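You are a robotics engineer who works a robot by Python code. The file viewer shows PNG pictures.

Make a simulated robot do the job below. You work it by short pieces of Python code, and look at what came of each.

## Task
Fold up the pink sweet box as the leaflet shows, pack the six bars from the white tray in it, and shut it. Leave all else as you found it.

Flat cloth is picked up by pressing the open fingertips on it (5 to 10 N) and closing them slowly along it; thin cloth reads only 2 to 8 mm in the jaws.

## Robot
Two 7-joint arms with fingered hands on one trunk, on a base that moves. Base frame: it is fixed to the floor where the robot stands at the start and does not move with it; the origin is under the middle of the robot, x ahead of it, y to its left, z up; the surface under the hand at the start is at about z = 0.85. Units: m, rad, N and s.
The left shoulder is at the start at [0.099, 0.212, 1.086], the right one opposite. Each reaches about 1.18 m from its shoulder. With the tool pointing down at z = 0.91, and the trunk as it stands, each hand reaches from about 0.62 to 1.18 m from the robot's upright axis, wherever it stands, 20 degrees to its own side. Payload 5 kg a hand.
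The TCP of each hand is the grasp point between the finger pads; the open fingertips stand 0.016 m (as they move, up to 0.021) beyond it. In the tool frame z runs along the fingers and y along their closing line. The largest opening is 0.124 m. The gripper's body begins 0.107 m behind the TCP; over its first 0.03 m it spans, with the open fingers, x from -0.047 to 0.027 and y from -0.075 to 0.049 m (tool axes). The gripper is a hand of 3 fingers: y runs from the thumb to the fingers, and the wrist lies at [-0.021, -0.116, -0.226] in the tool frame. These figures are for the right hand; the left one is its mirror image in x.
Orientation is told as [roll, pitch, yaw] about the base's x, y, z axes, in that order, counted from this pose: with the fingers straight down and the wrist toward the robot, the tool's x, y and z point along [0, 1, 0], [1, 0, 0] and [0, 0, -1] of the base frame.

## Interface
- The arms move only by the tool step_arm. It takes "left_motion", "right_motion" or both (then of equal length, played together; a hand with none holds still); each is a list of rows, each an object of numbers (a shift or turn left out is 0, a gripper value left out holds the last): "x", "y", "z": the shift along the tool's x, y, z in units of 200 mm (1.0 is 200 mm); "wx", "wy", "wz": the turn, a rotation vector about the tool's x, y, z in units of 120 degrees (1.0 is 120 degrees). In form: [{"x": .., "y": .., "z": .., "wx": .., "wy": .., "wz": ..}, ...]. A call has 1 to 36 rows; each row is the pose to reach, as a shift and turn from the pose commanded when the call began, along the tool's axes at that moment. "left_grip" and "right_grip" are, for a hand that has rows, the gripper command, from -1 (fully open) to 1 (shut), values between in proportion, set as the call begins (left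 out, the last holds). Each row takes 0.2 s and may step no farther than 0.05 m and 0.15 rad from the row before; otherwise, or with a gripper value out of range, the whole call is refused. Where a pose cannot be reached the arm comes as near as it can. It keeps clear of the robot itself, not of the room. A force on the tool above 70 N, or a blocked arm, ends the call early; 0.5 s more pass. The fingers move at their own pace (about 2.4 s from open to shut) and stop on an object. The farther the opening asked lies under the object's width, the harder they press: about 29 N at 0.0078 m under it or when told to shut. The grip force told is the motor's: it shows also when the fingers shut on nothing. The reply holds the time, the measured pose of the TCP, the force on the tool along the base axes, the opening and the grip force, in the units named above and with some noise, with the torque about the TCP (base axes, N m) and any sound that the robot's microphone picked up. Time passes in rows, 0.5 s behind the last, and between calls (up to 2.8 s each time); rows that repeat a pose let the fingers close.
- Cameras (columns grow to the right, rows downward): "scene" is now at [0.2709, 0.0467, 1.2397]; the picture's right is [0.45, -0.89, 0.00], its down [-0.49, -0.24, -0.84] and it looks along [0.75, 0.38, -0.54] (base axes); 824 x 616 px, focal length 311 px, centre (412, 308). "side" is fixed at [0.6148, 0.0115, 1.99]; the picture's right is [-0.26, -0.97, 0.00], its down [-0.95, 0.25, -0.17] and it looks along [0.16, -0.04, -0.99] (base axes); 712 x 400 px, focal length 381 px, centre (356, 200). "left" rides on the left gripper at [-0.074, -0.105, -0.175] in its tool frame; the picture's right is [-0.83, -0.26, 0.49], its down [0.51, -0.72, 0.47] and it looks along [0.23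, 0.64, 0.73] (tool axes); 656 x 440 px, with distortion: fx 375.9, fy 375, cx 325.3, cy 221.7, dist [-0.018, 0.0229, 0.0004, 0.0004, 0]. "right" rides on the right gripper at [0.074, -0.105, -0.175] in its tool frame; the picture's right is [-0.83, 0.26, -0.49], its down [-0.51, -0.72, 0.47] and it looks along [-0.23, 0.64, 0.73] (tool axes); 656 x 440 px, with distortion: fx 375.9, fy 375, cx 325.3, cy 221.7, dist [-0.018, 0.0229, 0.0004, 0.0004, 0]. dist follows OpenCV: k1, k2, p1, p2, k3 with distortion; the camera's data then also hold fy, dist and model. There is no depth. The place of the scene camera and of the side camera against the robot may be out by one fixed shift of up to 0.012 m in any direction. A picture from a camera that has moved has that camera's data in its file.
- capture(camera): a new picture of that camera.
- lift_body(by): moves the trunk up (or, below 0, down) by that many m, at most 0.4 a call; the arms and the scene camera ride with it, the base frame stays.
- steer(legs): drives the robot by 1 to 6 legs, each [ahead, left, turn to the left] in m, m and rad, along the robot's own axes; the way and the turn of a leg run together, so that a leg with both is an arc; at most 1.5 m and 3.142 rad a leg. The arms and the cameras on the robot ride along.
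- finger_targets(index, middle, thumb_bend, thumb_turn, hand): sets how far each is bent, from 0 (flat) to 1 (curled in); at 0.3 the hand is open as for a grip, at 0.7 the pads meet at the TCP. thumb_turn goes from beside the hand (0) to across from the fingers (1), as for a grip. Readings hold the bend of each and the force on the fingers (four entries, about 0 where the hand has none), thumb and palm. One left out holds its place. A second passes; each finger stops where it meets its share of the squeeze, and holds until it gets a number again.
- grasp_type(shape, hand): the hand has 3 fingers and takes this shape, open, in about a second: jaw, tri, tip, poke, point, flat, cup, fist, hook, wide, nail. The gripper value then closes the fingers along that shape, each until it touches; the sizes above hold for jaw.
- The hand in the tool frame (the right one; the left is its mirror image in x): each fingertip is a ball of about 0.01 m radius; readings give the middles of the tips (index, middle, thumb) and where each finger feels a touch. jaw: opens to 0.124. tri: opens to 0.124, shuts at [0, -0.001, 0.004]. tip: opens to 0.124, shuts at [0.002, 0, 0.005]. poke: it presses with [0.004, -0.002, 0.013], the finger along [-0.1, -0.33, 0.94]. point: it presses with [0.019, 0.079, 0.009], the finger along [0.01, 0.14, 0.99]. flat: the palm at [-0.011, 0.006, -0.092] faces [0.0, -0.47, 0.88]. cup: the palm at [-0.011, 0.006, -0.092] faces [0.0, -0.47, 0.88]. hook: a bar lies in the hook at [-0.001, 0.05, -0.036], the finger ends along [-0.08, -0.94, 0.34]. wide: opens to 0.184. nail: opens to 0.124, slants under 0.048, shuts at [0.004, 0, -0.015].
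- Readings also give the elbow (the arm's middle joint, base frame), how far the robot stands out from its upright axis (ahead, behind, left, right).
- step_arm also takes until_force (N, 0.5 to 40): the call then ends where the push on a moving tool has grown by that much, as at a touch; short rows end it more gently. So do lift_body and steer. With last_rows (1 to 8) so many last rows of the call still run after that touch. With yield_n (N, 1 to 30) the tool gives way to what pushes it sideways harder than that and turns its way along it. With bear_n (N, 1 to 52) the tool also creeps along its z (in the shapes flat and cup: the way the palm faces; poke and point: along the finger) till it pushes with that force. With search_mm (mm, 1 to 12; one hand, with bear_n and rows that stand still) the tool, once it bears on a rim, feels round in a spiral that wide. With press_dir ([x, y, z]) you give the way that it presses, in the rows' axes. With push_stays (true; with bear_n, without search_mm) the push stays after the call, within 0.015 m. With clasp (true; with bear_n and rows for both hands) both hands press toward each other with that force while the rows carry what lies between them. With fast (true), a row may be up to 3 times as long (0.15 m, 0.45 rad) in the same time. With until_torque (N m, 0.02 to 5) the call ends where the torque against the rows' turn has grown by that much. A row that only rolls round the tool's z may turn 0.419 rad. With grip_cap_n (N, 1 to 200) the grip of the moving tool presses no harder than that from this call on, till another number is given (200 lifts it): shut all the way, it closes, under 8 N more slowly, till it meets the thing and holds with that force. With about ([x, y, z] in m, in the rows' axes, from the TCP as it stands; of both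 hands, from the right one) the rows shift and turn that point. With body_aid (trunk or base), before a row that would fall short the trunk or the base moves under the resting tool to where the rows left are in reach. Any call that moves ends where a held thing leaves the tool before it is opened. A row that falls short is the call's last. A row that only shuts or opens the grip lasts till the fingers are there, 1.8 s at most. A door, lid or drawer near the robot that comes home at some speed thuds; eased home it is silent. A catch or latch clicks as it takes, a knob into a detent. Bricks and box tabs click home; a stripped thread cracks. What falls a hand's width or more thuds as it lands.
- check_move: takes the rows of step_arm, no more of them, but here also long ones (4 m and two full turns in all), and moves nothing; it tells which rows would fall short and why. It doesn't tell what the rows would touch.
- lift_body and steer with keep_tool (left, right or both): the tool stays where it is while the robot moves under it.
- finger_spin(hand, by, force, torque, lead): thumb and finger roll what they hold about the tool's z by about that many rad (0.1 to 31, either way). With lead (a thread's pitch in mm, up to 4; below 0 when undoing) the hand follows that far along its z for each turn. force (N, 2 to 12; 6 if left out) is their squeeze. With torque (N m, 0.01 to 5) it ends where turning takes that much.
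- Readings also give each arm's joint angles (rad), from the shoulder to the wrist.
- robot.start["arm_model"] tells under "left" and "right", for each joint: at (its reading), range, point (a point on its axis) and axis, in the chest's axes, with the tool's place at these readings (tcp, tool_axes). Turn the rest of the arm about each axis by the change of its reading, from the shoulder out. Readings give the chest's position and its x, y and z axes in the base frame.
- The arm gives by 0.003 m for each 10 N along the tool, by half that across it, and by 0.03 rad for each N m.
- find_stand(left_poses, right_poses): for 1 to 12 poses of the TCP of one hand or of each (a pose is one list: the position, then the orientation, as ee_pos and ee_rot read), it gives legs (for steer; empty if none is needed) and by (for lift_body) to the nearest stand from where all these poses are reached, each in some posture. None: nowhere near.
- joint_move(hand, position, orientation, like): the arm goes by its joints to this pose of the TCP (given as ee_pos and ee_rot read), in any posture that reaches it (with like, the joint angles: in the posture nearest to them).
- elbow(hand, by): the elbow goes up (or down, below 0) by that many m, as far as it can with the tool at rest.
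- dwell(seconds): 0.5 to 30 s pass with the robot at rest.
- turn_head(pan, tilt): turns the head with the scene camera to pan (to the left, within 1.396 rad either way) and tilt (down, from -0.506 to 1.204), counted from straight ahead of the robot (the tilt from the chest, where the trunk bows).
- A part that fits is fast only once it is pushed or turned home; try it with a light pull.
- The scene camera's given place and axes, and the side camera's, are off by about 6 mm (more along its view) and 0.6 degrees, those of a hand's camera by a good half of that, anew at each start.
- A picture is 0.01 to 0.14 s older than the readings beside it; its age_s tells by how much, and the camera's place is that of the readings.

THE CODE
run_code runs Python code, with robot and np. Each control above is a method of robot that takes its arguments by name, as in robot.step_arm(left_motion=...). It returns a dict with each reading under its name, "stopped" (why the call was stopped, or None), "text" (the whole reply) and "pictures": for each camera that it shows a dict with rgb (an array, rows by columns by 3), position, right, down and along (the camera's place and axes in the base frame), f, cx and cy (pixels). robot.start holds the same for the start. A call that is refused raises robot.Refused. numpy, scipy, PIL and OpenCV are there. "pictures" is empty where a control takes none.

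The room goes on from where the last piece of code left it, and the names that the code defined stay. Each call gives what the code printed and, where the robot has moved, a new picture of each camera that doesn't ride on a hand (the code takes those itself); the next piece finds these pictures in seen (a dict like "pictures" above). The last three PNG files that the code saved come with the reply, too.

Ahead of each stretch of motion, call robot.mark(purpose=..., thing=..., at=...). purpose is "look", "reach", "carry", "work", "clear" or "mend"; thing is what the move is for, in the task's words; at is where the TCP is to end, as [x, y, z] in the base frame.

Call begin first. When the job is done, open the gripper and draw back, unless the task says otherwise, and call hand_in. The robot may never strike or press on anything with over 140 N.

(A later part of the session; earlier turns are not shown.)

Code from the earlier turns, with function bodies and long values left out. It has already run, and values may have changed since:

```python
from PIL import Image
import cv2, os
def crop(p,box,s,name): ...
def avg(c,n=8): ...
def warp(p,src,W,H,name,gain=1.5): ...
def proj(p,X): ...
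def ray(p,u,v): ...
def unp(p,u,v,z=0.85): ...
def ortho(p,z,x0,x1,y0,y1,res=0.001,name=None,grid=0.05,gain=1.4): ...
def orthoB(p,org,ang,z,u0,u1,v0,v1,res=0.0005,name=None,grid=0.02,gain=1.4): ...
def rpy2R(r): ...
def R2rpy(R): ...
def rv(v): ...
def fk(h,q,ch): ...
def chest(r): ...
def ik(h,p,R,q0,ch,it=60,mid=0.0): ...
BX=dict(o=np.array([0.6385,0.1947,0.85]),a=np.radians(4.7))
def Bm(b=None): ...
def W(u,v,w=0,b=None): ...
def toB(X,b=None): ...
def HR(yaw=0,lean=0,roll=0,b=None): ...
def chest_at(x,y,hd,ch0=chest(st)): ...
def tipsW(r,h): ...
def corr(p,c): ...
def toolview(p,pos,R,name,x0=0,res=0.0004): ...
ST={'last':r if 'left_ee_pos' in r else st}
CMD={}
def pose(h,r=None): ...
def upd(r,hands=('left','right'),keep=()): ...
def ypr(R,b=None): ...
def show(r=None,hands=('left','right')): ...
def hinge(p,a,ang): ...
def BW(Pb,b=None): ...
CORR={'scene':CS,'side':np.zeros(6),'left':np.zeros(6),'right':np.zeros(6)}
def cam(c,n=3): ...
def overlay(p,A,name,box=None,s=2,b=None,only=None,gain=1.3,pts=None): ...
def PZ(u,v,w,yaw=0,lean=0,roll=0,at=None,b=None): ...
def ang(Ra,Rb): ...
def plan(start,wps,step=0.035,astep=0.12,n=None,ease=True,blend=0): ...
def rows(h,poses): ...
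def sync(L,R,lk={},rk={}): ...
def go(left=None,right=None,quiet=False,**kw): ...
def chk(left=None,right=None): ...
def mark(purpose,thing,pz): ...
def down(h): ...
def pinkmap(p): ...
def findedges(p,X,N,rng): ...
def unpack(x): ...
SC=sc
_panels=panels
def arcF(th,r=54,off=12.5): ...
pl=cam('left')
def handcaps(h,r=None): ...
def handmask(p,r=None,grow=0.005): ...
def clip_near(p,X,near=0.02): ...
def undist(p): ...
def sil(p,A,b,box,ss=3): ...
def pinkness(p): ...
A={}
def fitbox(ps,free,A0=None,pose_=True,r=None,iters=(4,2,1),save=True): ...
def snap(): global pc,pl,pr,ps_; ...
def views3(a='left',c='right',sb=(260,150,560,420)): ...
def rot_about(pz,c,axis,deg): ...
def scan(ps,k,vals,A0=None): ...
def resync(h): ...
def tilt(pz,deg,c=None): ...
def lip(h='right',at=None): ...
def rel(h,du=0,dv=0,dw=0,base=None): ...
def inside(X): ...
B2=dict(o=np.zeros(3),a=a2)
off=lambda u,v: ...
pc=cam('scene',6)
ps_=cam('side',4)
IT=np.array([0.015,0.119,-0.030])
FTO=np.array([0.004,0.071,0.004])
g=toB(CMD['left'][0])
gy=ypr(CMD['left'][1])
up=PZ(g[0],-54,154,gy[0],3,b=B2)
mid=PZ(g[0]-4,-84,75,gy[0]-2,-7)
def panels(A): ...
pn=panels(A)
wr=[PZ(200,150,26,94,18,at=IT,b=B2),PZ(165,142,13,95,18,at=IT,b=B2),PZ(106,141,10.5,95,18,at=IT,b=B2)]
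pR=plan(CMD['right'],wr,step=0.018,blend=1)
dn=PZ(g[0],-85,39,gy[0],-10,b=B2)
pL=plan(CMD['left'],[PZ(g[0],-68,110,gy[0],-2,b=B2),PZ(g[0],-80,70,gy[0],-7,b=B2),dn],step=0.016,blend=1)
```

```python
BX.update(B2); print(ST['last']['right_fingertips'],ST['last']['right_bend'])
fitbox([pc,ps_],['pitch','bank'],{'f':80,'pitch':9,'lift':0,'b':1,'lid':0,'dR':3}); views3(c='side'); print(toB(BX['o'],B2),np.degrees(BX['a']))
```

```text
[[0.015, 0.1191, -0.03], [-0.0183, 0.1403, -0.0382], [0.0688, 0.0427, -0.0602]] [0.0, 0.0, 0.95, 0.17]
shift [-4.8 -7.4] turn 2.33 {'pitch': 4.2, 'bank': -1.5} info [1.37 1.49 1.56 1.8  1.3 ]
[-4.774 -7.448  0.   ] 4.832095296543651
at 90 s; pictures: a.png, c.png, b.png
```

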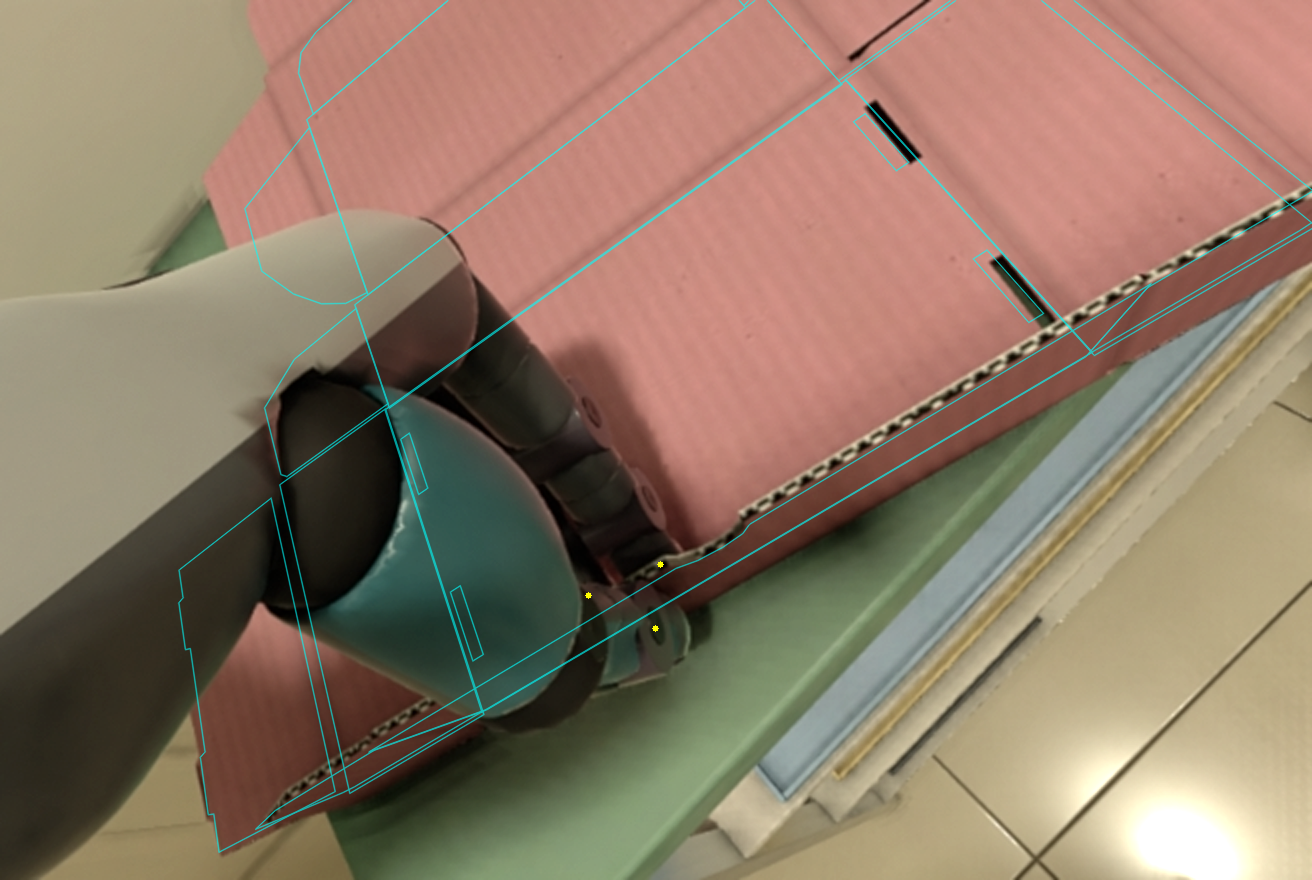

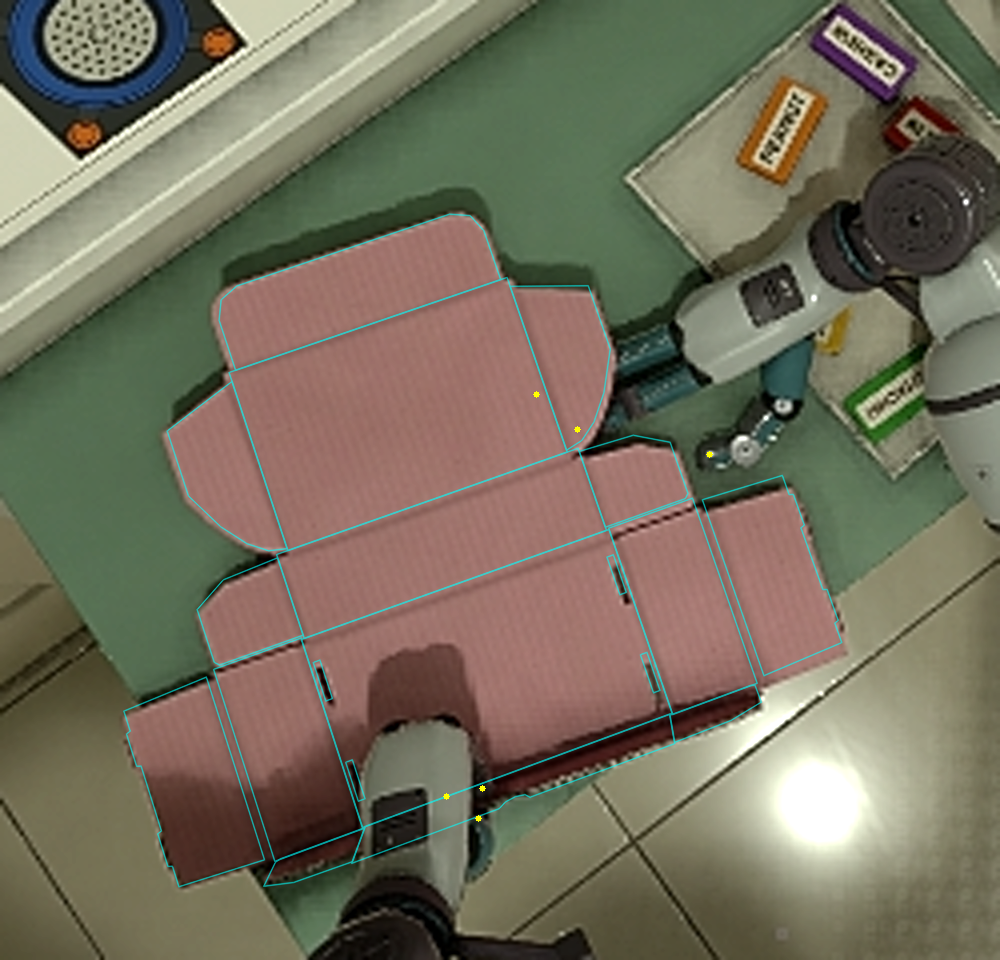

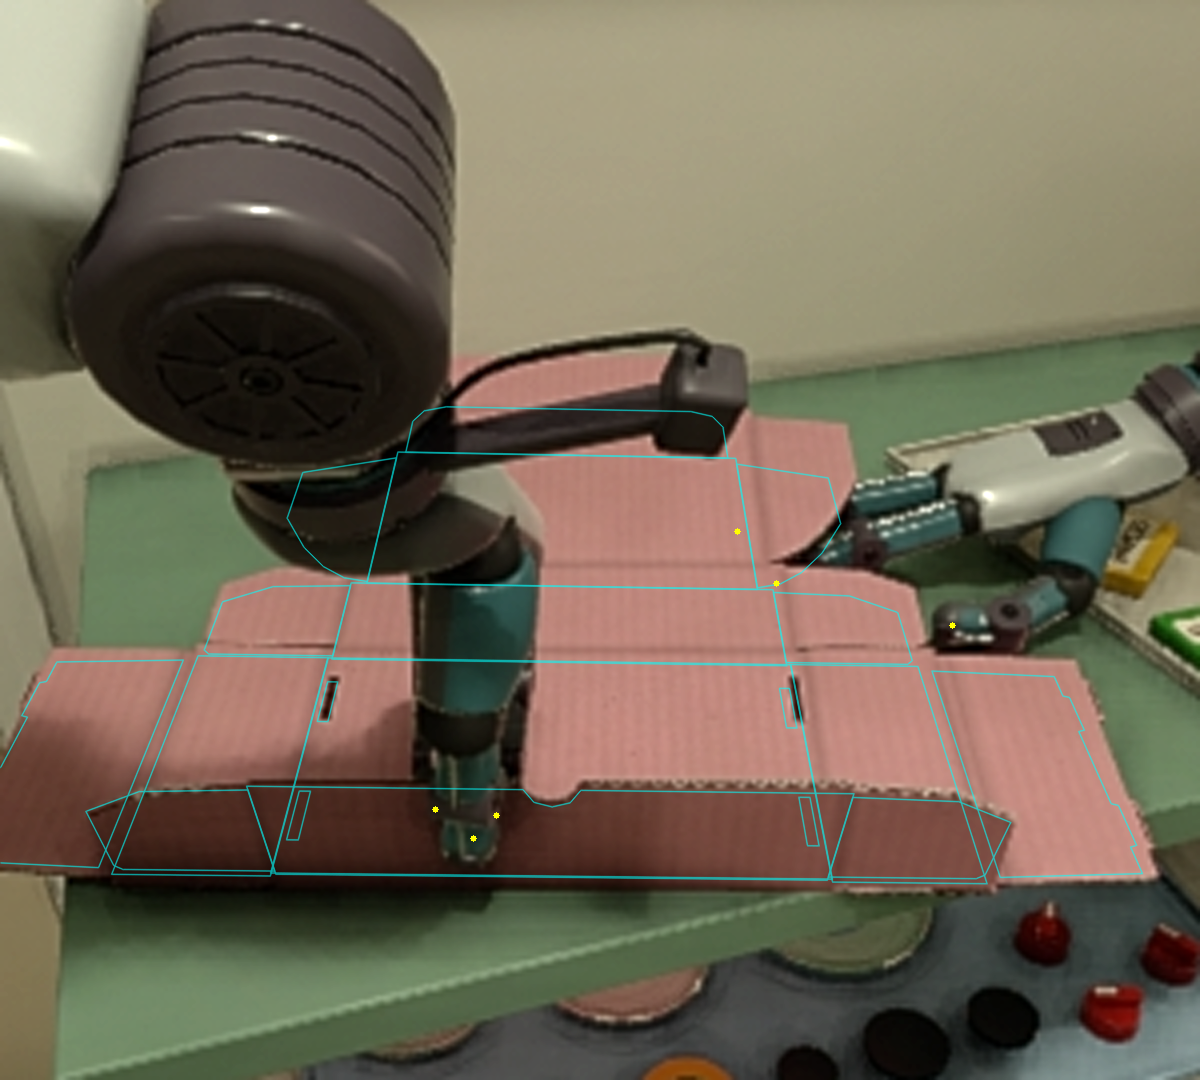

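```python
def dbg(p,name,box=None,s=3):
    p=undist(p); H,Wd=p['rgb'].shape[:2]; pk,sm=pinkness(p); care=(~handmask(p))&(sm>45); m=sil(p,A,BX,np.array([0,0,Wd,H]),1)
    im=np.dstack([pk,m,~care*0.6])*255; box=box or (0,0,Wd,H)
    Image.fromarray(cv2.resize(im[box[1]:box[3],box[0]:box[2]].astype(np.uint8),None,fx=s,fy=s,interpolation=cv2.INTER_NEAREST)).save(name)
dbg(pc,'a.png',(220,150,600,420)); dbg(ps_,'b.png',(170,120,420,360))
```

```text
at 90 s; pictures: a.png, b.png
```

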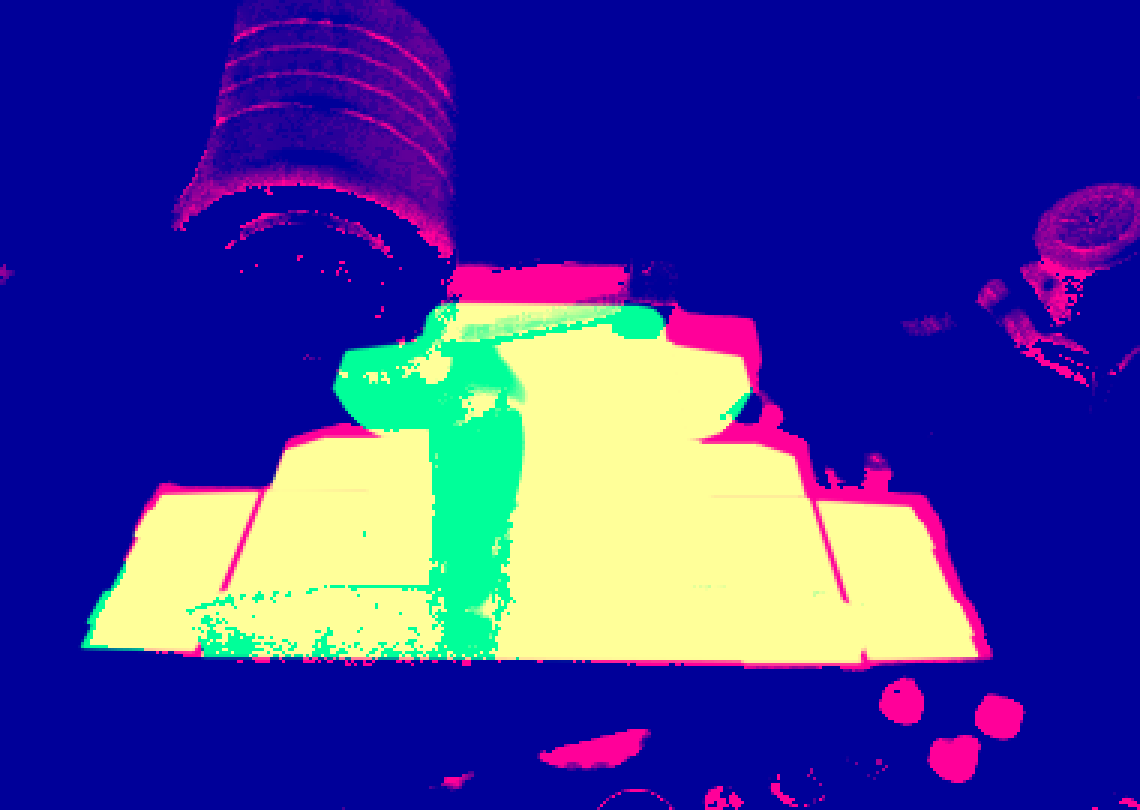

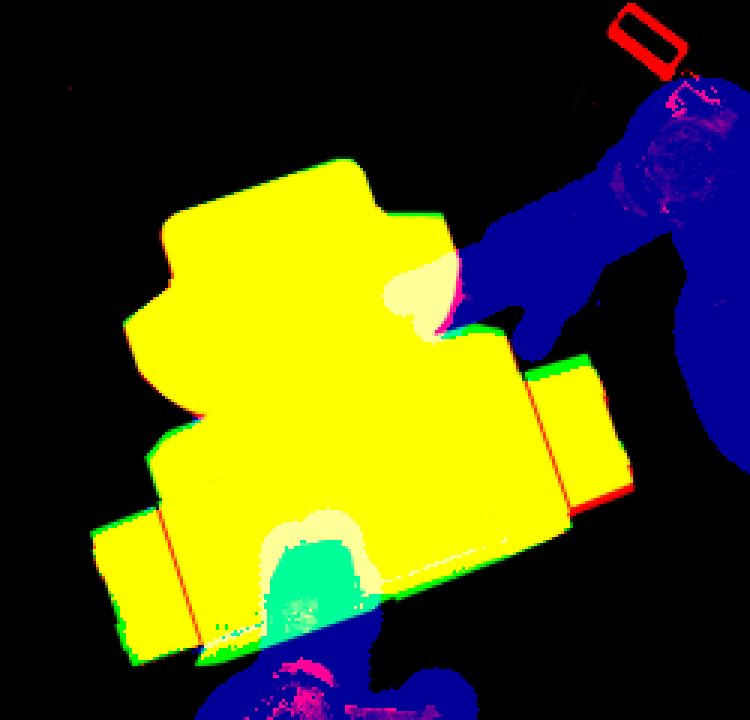

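```python
def handmask(p,r=None,grow=0.005):
    H,Wd=p['rgb'].shape[:2]; vv,uu=np.mgrid[0:H:2,0:Wd:2]
    D=((uu-p['cx'])/p['f'])[...,None]*p['right']+((vv-p['cy'])/p.get('fy',p['f']))[...,None]*p['down']+p['along']; D/=np.linalg.norm(D,axis=2,keepdims=True)
    m=np.zeros(D.shape[:2],bool)
    for h in ('left','right'):
        for k,(a,b_,rr) in enumerate(handcaps(h,r)):
            if p.get('name')==h and k in(6,7,8,9): continue
            for t in np.linspace(0,1,max(1,int(np.linalg.norm(b_-a)/rr*2)+2)):
                v=a+(b_-a)*t-p['position']; n=np.linalg.norm(v)
                if n<rr+grow: continue
                m|=(D@v)/n>np.sqrt(1-((rr+grow)/n)**2)
    return cv2.resize(m.astype(np.uint8),(Wd,H),interpolation=cv2.INTER_NEAREST)>0
def pinkness(p):
    a=cv2.GaussianBlur(p['rgb'],(0,0),0.6).astype(np.float32); s=a.sum(2)+1
    c=(a[...,0]-a[...,1])/s; yel=(a[...,1]-a[...,2])/s
    return np.clip((c-0.03)/0.05,0,1)*(yel<0.03+0.55*c),s
def panels(A):
    out={k:v*SC for k,v in _panels(A).items()}
    for s in 'RL': out['p'+s]=np.array([out['s'+s][1],out['i'+s][0],out['i'+s][-1],out['s'+s][2]])
    if any(A.get(k,0) for k in('pitch','lift','bank')):
        Q=rv([np.radians(A.get('pitch',0)),0,0])@rv([0,-np.radians(A.get('bank',0)),0]); c=np.array([0,-69.1,0])
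        out={k:(v-c)@Q.T+c+[0,0,A.get('lift',0)] for k,v in out.items()}
    return out
BX.update(B2)
fitbox([pc,ps_,pl],['pitch','bank','b'],{'f':80,'pitch':9,'lift':0,'b':1,'lid':0,'dR':3}); views3(c='side'); print(toB(BX['o'],B2),np.degrees(BX['a']))
```

```text
shift [ -2.4 -12.4] turn 1.48 {'pitch': 9.9, 'bank': -0.6, 'b': 1.6} info [2.17 5.51 3.88 7.27 6.11 3.37]
[ -2.388 -12.436   0.   ] 3.9818809314231154
at 90 s; pictures: a.png, c.png, b.png
```

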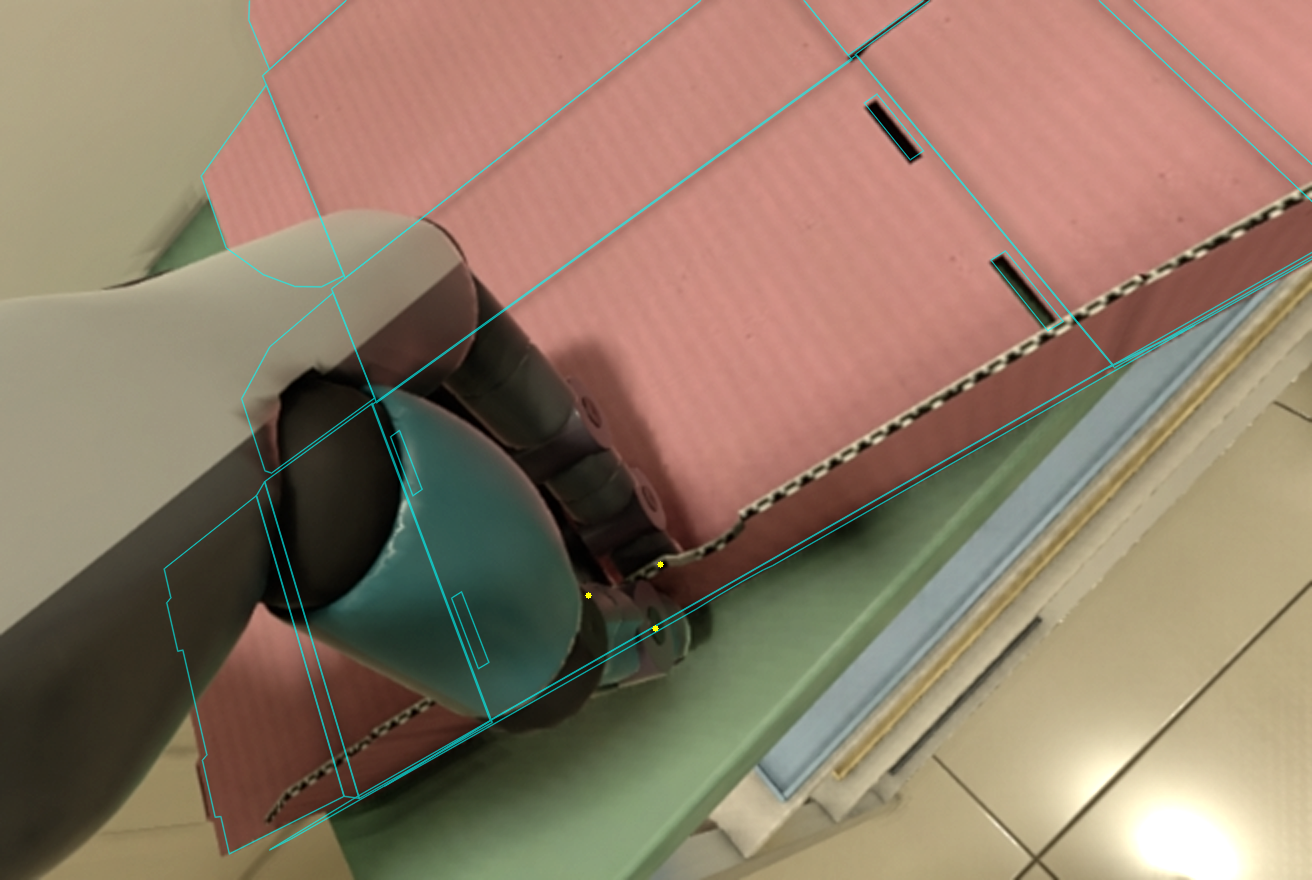

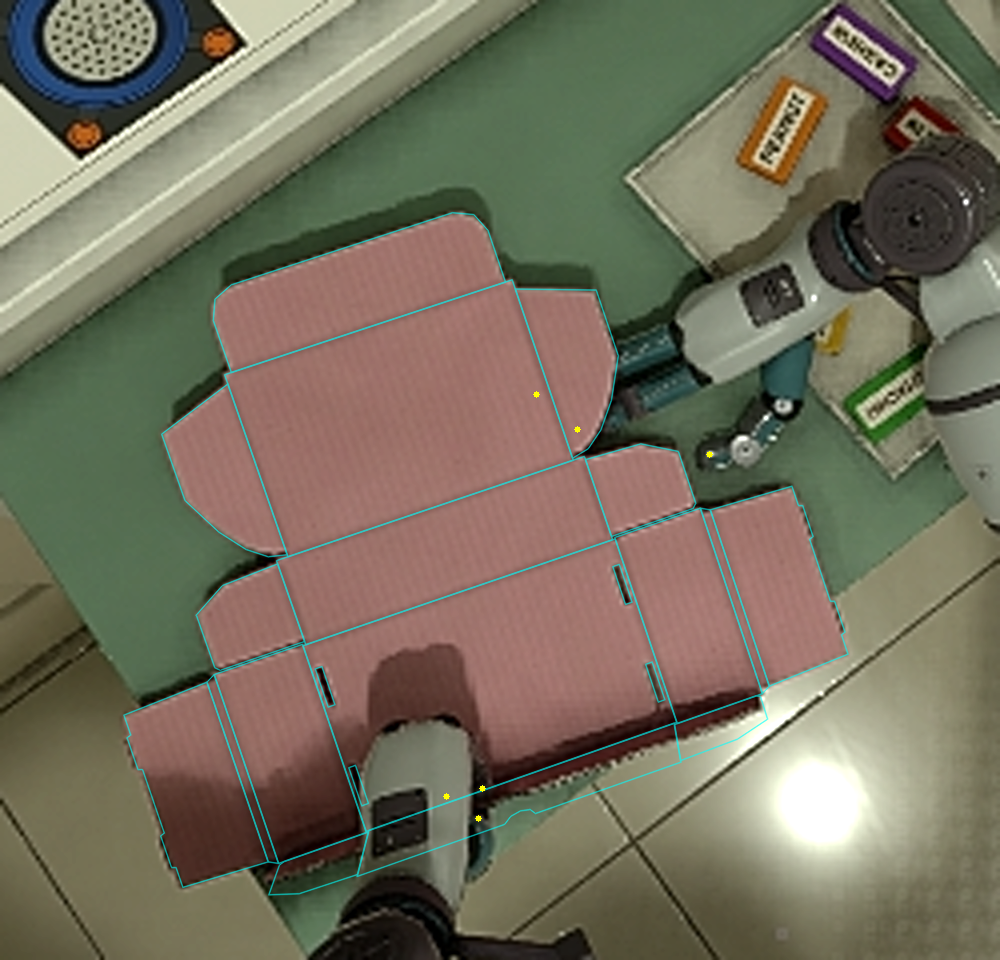

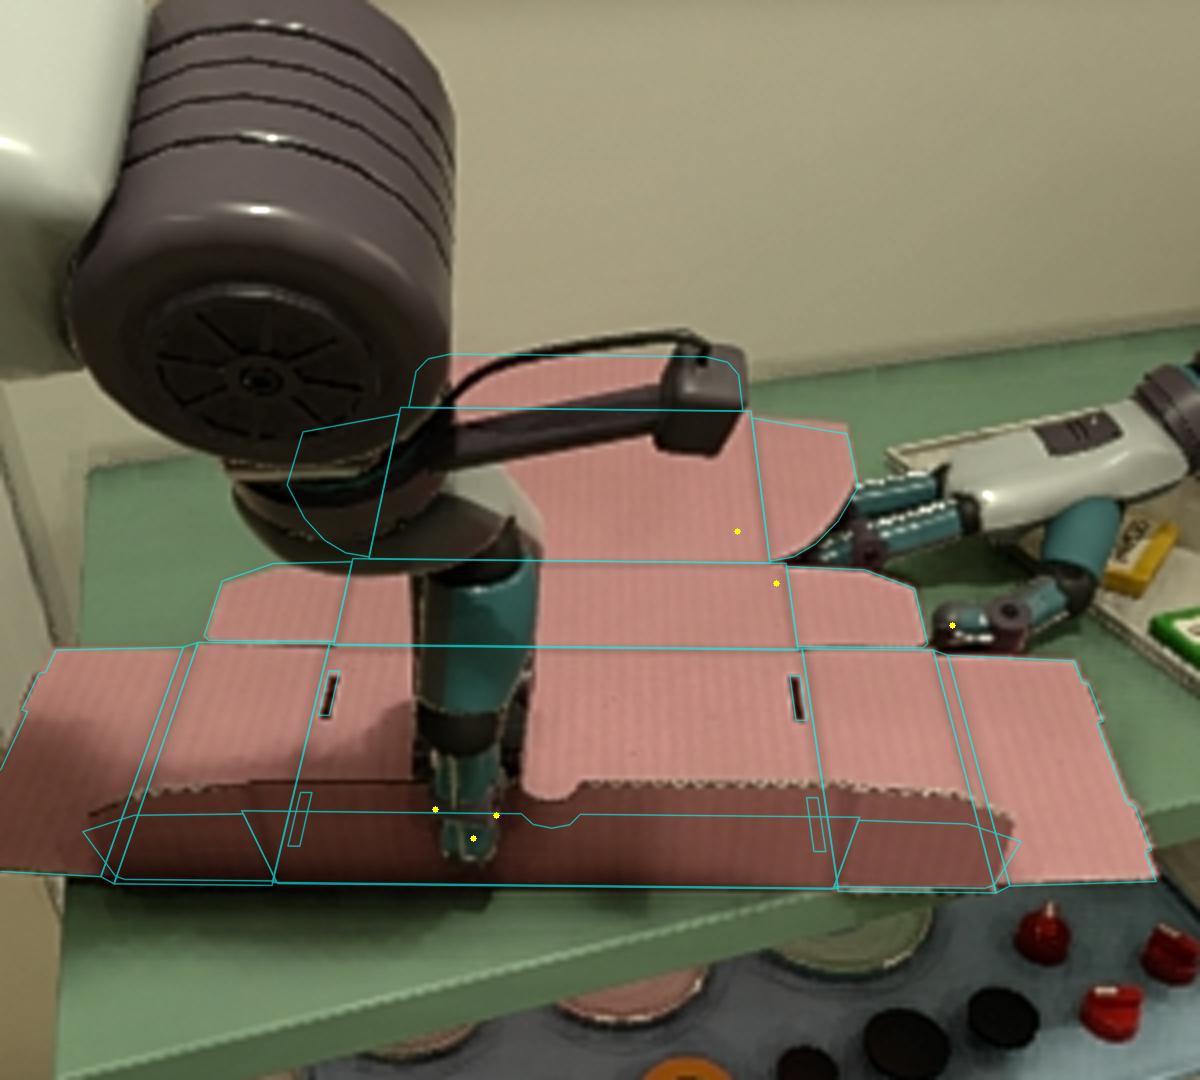

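```python
hp=PZ(-25,-20,24,0,24,at=FTO)
pL=plan(CMD['left'],[hp],n=14); chk(left=pL+[rel('left',0,0,-25,hp)])
```

```text
15 rows: every row is in reach
left fingertips at the last pose, as now bent (base frame): [[0.51, 0.217, 0.827], [0.509, 0.241, 0.829], [0.491, 0.222, 0.822]]
at 90 s; pictures: scene, side
```

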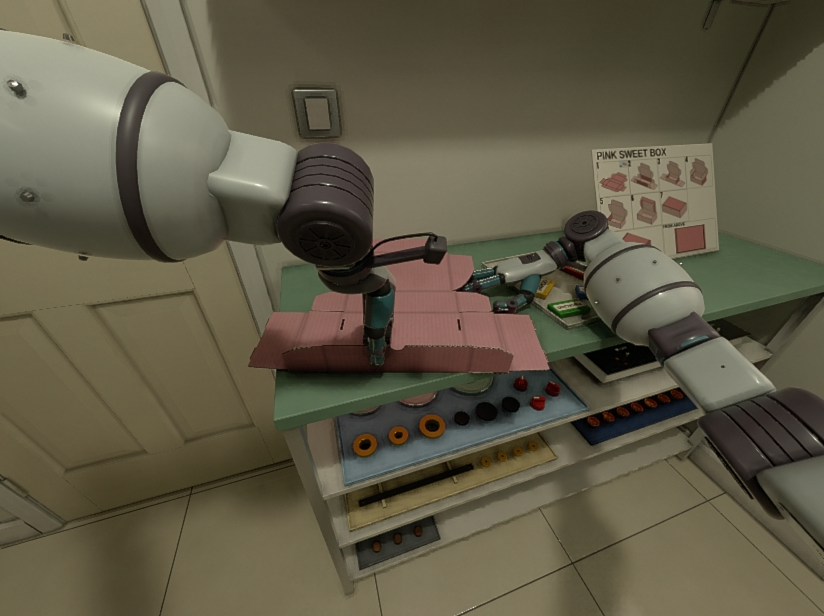

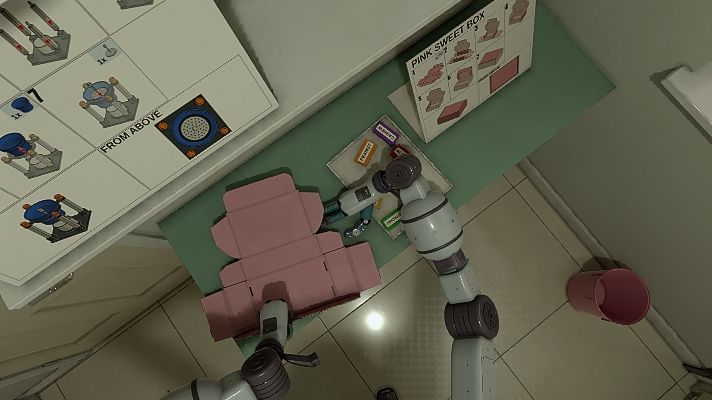

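```python
mark('reach','base of the pink sweet box',hp)
r=go(left=pL,left_grip=-1.0,grip_cap_n=200); show(hands=['right'])
V=snap(); fitbox([pc,ps_,pl],['pitch','bank','b','f'],{**A,'f':72}); views3(c='side'); show()
```

```text
t 93.2 stopped: None
left B [-21.4 -86.7   0.2] ylr [-0.7 23.3  0.6] F(B) [-0.1  0.5 -0.3] open 0.117 grip 0.1 jaw q [-0.72  2.48  1.14  2.48  0.43 -1.59  1.94]
    tipsB [[-12.6, -19.8, 24.1], [-36.0, -18.1, 23.9], [-22.1, -152.8, -30.4]] ff [0.1, 0.0, 0.0, 0.0, 0.0, 0.0]
  > right_touch: [-, [-0.0099, 0.1028, -0.066], -]
  > left joints allow a turn about the tool's z of: [1.396, -0.349]
t 93.2 stopped: None
right B [215.6 172.9 -56.3] ylr [93.5 18.1 -0.1] F(B) [ 0.1 -0.1 -0.1] open 0.0819 grip 0.1 fingers q [ 1.65  0.5  -0.58  1.03  1.73 -1.62 -1.29]
    tipsB [[114.0, 150.1, 8.8], [94.8, 173.4, 15.8], [197.2, 101.0, 14.5]] ff [0.0, 0.4, 0.1, 0.1, 0.1, 0.0]
  > right_touch: [-, [-0.0099, 0.1028, -0.066], -]
  > left joints allow a turn about the tool's z of: [1.396, -0.349]
shift [-19.9   2.3] turn 1.73 {'pitch': 5.8, 'bank': 6.5, 'b': -2.8, 'f': 68.2} info [1.77 2.99 2.7  6.78 8.19 4.21 0.75]
t 93.2 stopped: None
left B [ -4.2 -88.9   0.2] ylr [-2.4 23.3  0.6] F(B) [-0.   0.5 -0.3] open 0.117 grip 0.1 jaw q [-0.72  2.48  1.14  2.48  0.43 -1.59  1.94]
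    tipsB [[6.6, -22.3, 24.1], [-16.7, -19.9, 23.9], [-7.0, -155.0, -30.4]] ff [0.1, 0.0, 0.0, 0.0, 0.0, 0.0]
right B [240.5 163.4 -56.3] ylr [91.7 18.1 -0.1] F(B) [ 0.1 -0.1 -0.1] open 0.0819 grip 0.1 fingers q [ 1.65  0.5  -0.58  1.03  1.73 -1.62 -1.29]
    tipsB [[138.3, 143.7, 8.8], [119.8, 167.5, 15.8], [219.9, 92.0, 14.5]] ff [0.0, 0.4, 0.1, 0.1, 0.1, 0.0]
  > right_touch: [-, [-0.0099, 0.1028, -0.066], -]
  > left joints allow a turn about the tool's z of: [1.396, -0.349]
at 95 s; pictures: scene, side, a.png, c.png, b.png
```

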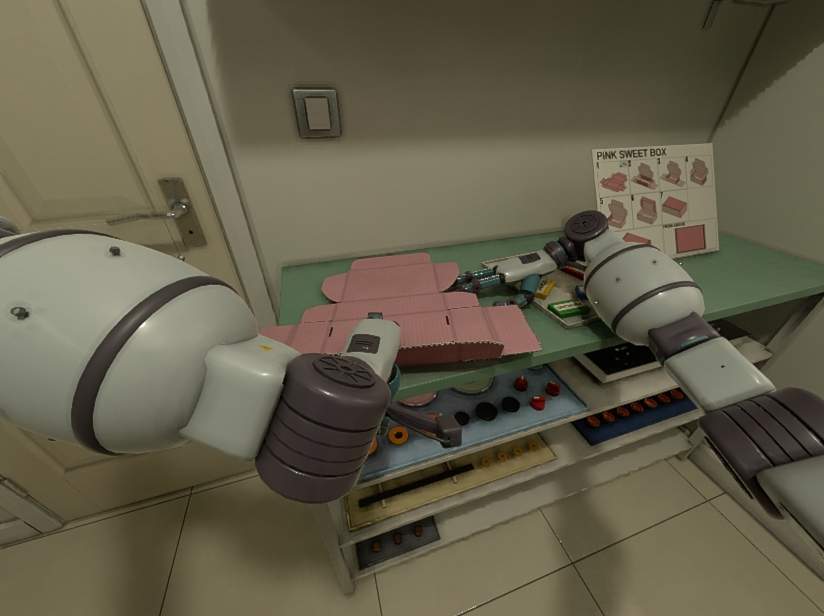

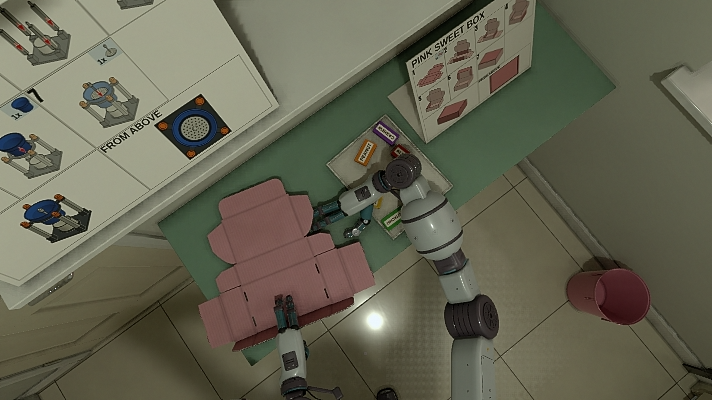

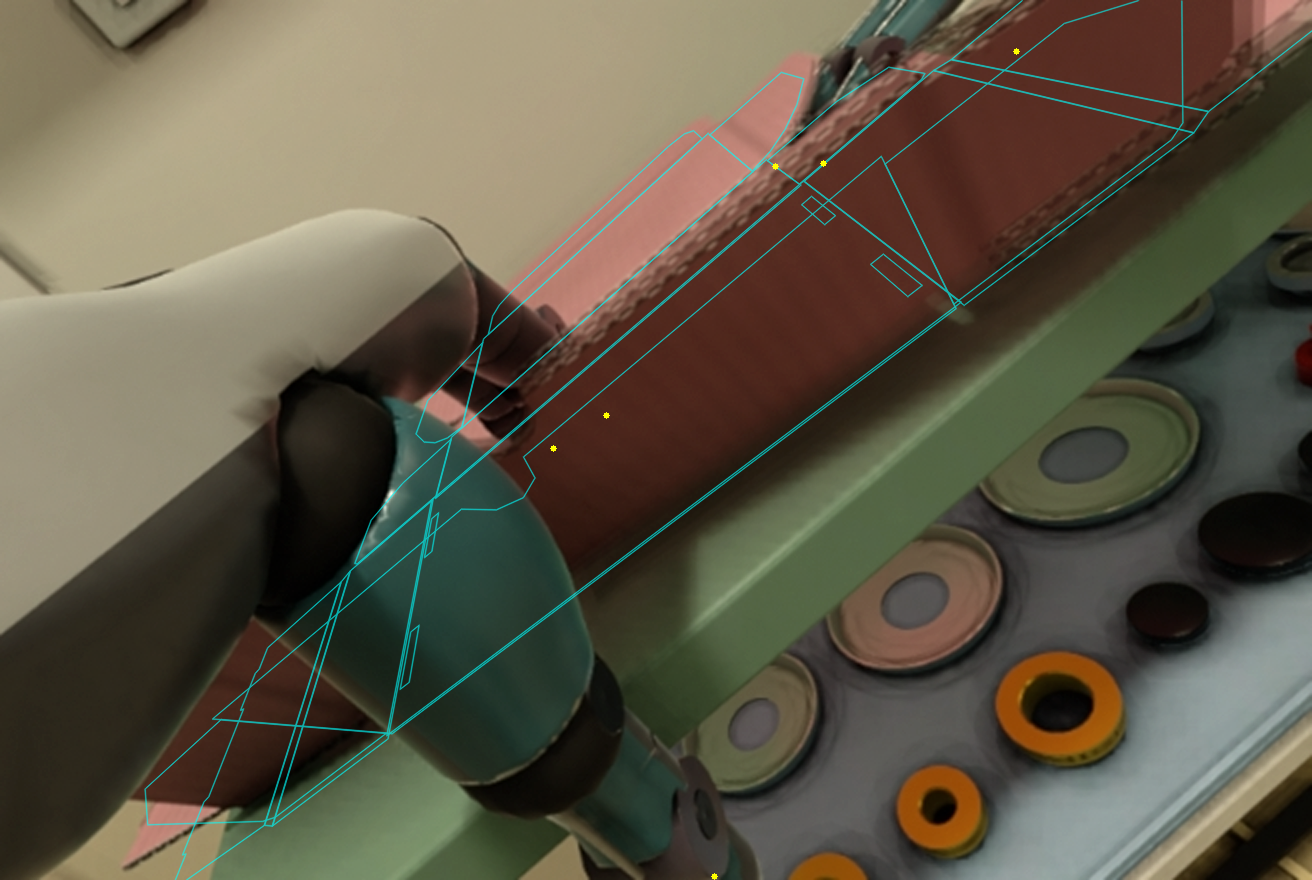

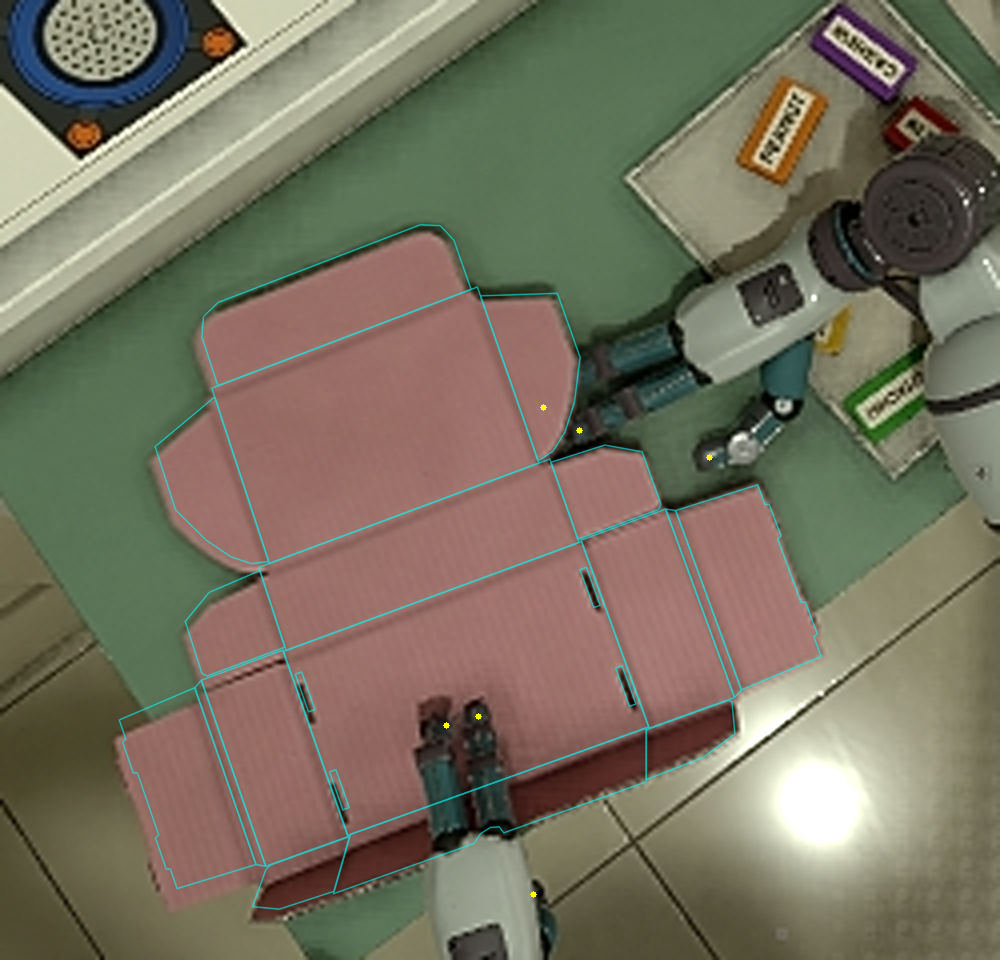

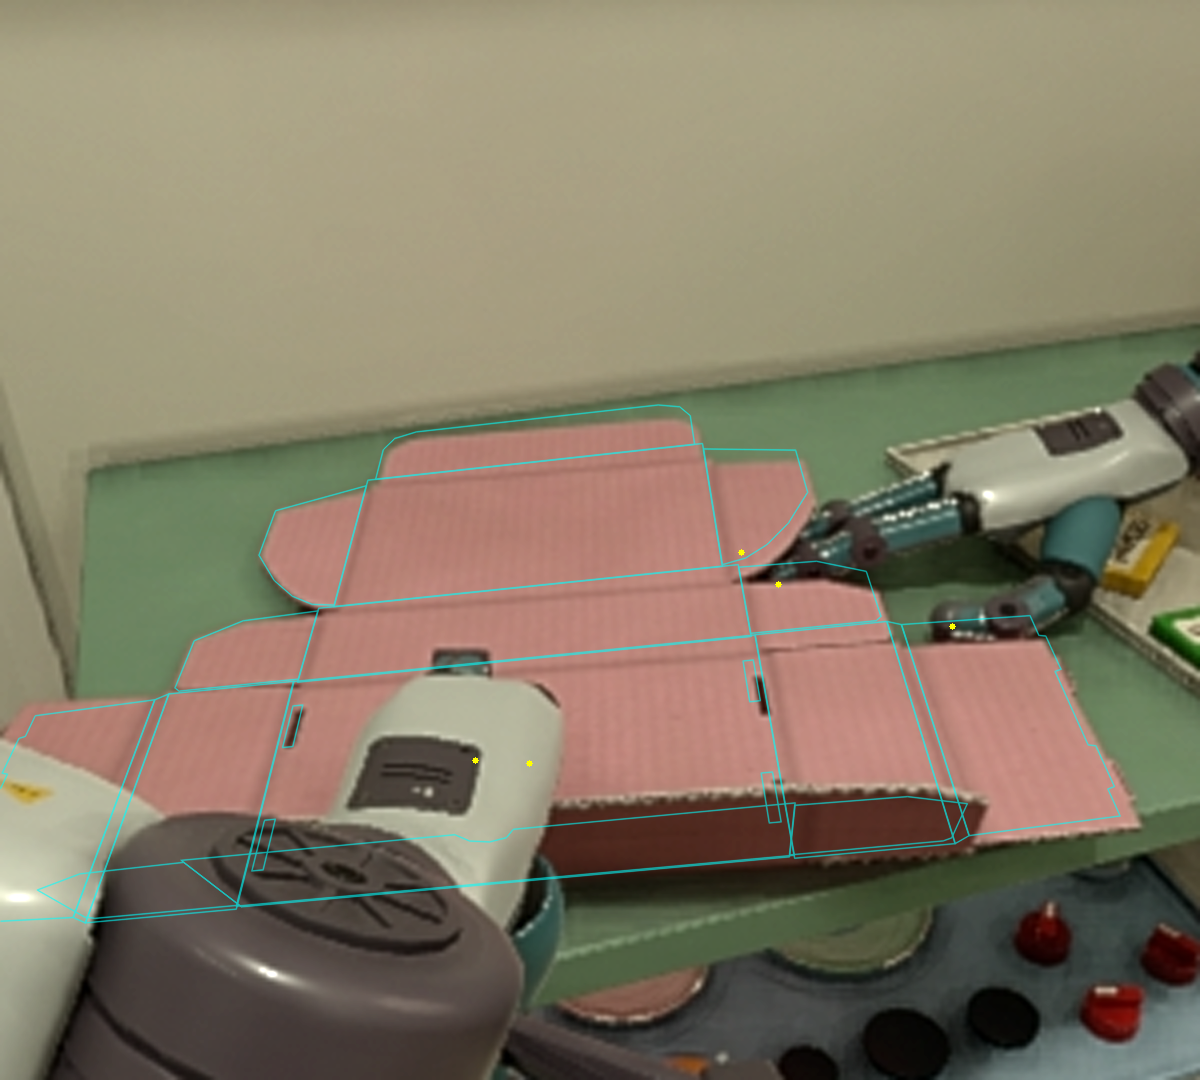

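```python
def seencam(c):
    p=corr(seen[c],CORR[c]); p['name']=c; return p
pc=seencam('scene'); ps_=seencam('side')
fitbox([pc,ps_],['pitch','bank','lift','sL','b'],{'f':70,'pitch':3,'bank':4,'lift':8,'b':1,'lid':0,'dR':3,'sL':3}); show()
T=np.vstack([tipsW(ST['last'],'left'),tipsW(ST['last'],'right')])
overlay(pc,A,'b.png',box=(260,220,560,420),s=4,pts=T); overlay(ps_,A,'c.png',box=(170,120,420,360),s=4,pts=T)
pn=panels(A)
for k in('base','b','ebR','dR'): print(k,pn[k].round().astype(int).tolist())
```

```text
shift [-0.7 -7.4] turn 1.0 {'pitch': 1.2, 'bank': 5.6, 'lift': 12.4, 'sL': 3.7, 'b': 1.2} info [1.89 2.26 2.44 6.49 5.29 2.02 1.15 4.04]
t 93.2 stopped: None
left B [ -4.9 -81.4   0.2] ylr [-3.4 23.3  0.6] F(B) [-0.   0.5 -0.3] open 0.117 grip 0.1 jaw q [-0.72  2.48  1.14  2.48  0.43 -1.59  1.94]
    tipsB [[7.0, -15.0, 24.1], [-16.3, -12.2, 23.9], [-8.8, -147.4, -30.4]] ff [0.1, 0.0, 0.0, 0.0, 0.0, 0.0]
right B [244.2 166.5 -56.3] ylr [90.7 18.1 -0.1] F(B) [ 0.1 -0.1 -0.1] open 0.0819 grip 0.1 fingers q [ 1.65  0.5  -0.58  1.03  1.73 -1.62 -1.29]
    tipsB [[141.6, 148.7, 8.8], [123.5, 172.8, 15.8], [222.4, 95.6, 14.5]] ff [0.0, 0.4, 0.1, 0.1, 0.1, 0.0]
  > right_touch: [-, [-0.0099, 0.1028, -0.066], -]
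  > left joints allow a turn about the tool's z of: [1.396, -0.349]
base [[-115, -69, 3], [115, -69, 25], [115, 69, 28], [-115, 69, 5]]
b [[-113, 69, 5], [113, 69, 27], [112, 132, 30], [-113, 132, 8]]
ebR [[113, 71, 27], [174, 71, 33], [177, 74, 34], [176, 113, 35], [153, 127, 34], [113, 129, 30]]
dR [[104, 133, 29], [117, 136, 31], [129, 146, 34], [143, 163, 36], [157, 192, 40], [157, 241, 42], [104, 259, 35]]
at 95 s; pictures: b.png, c.png
```

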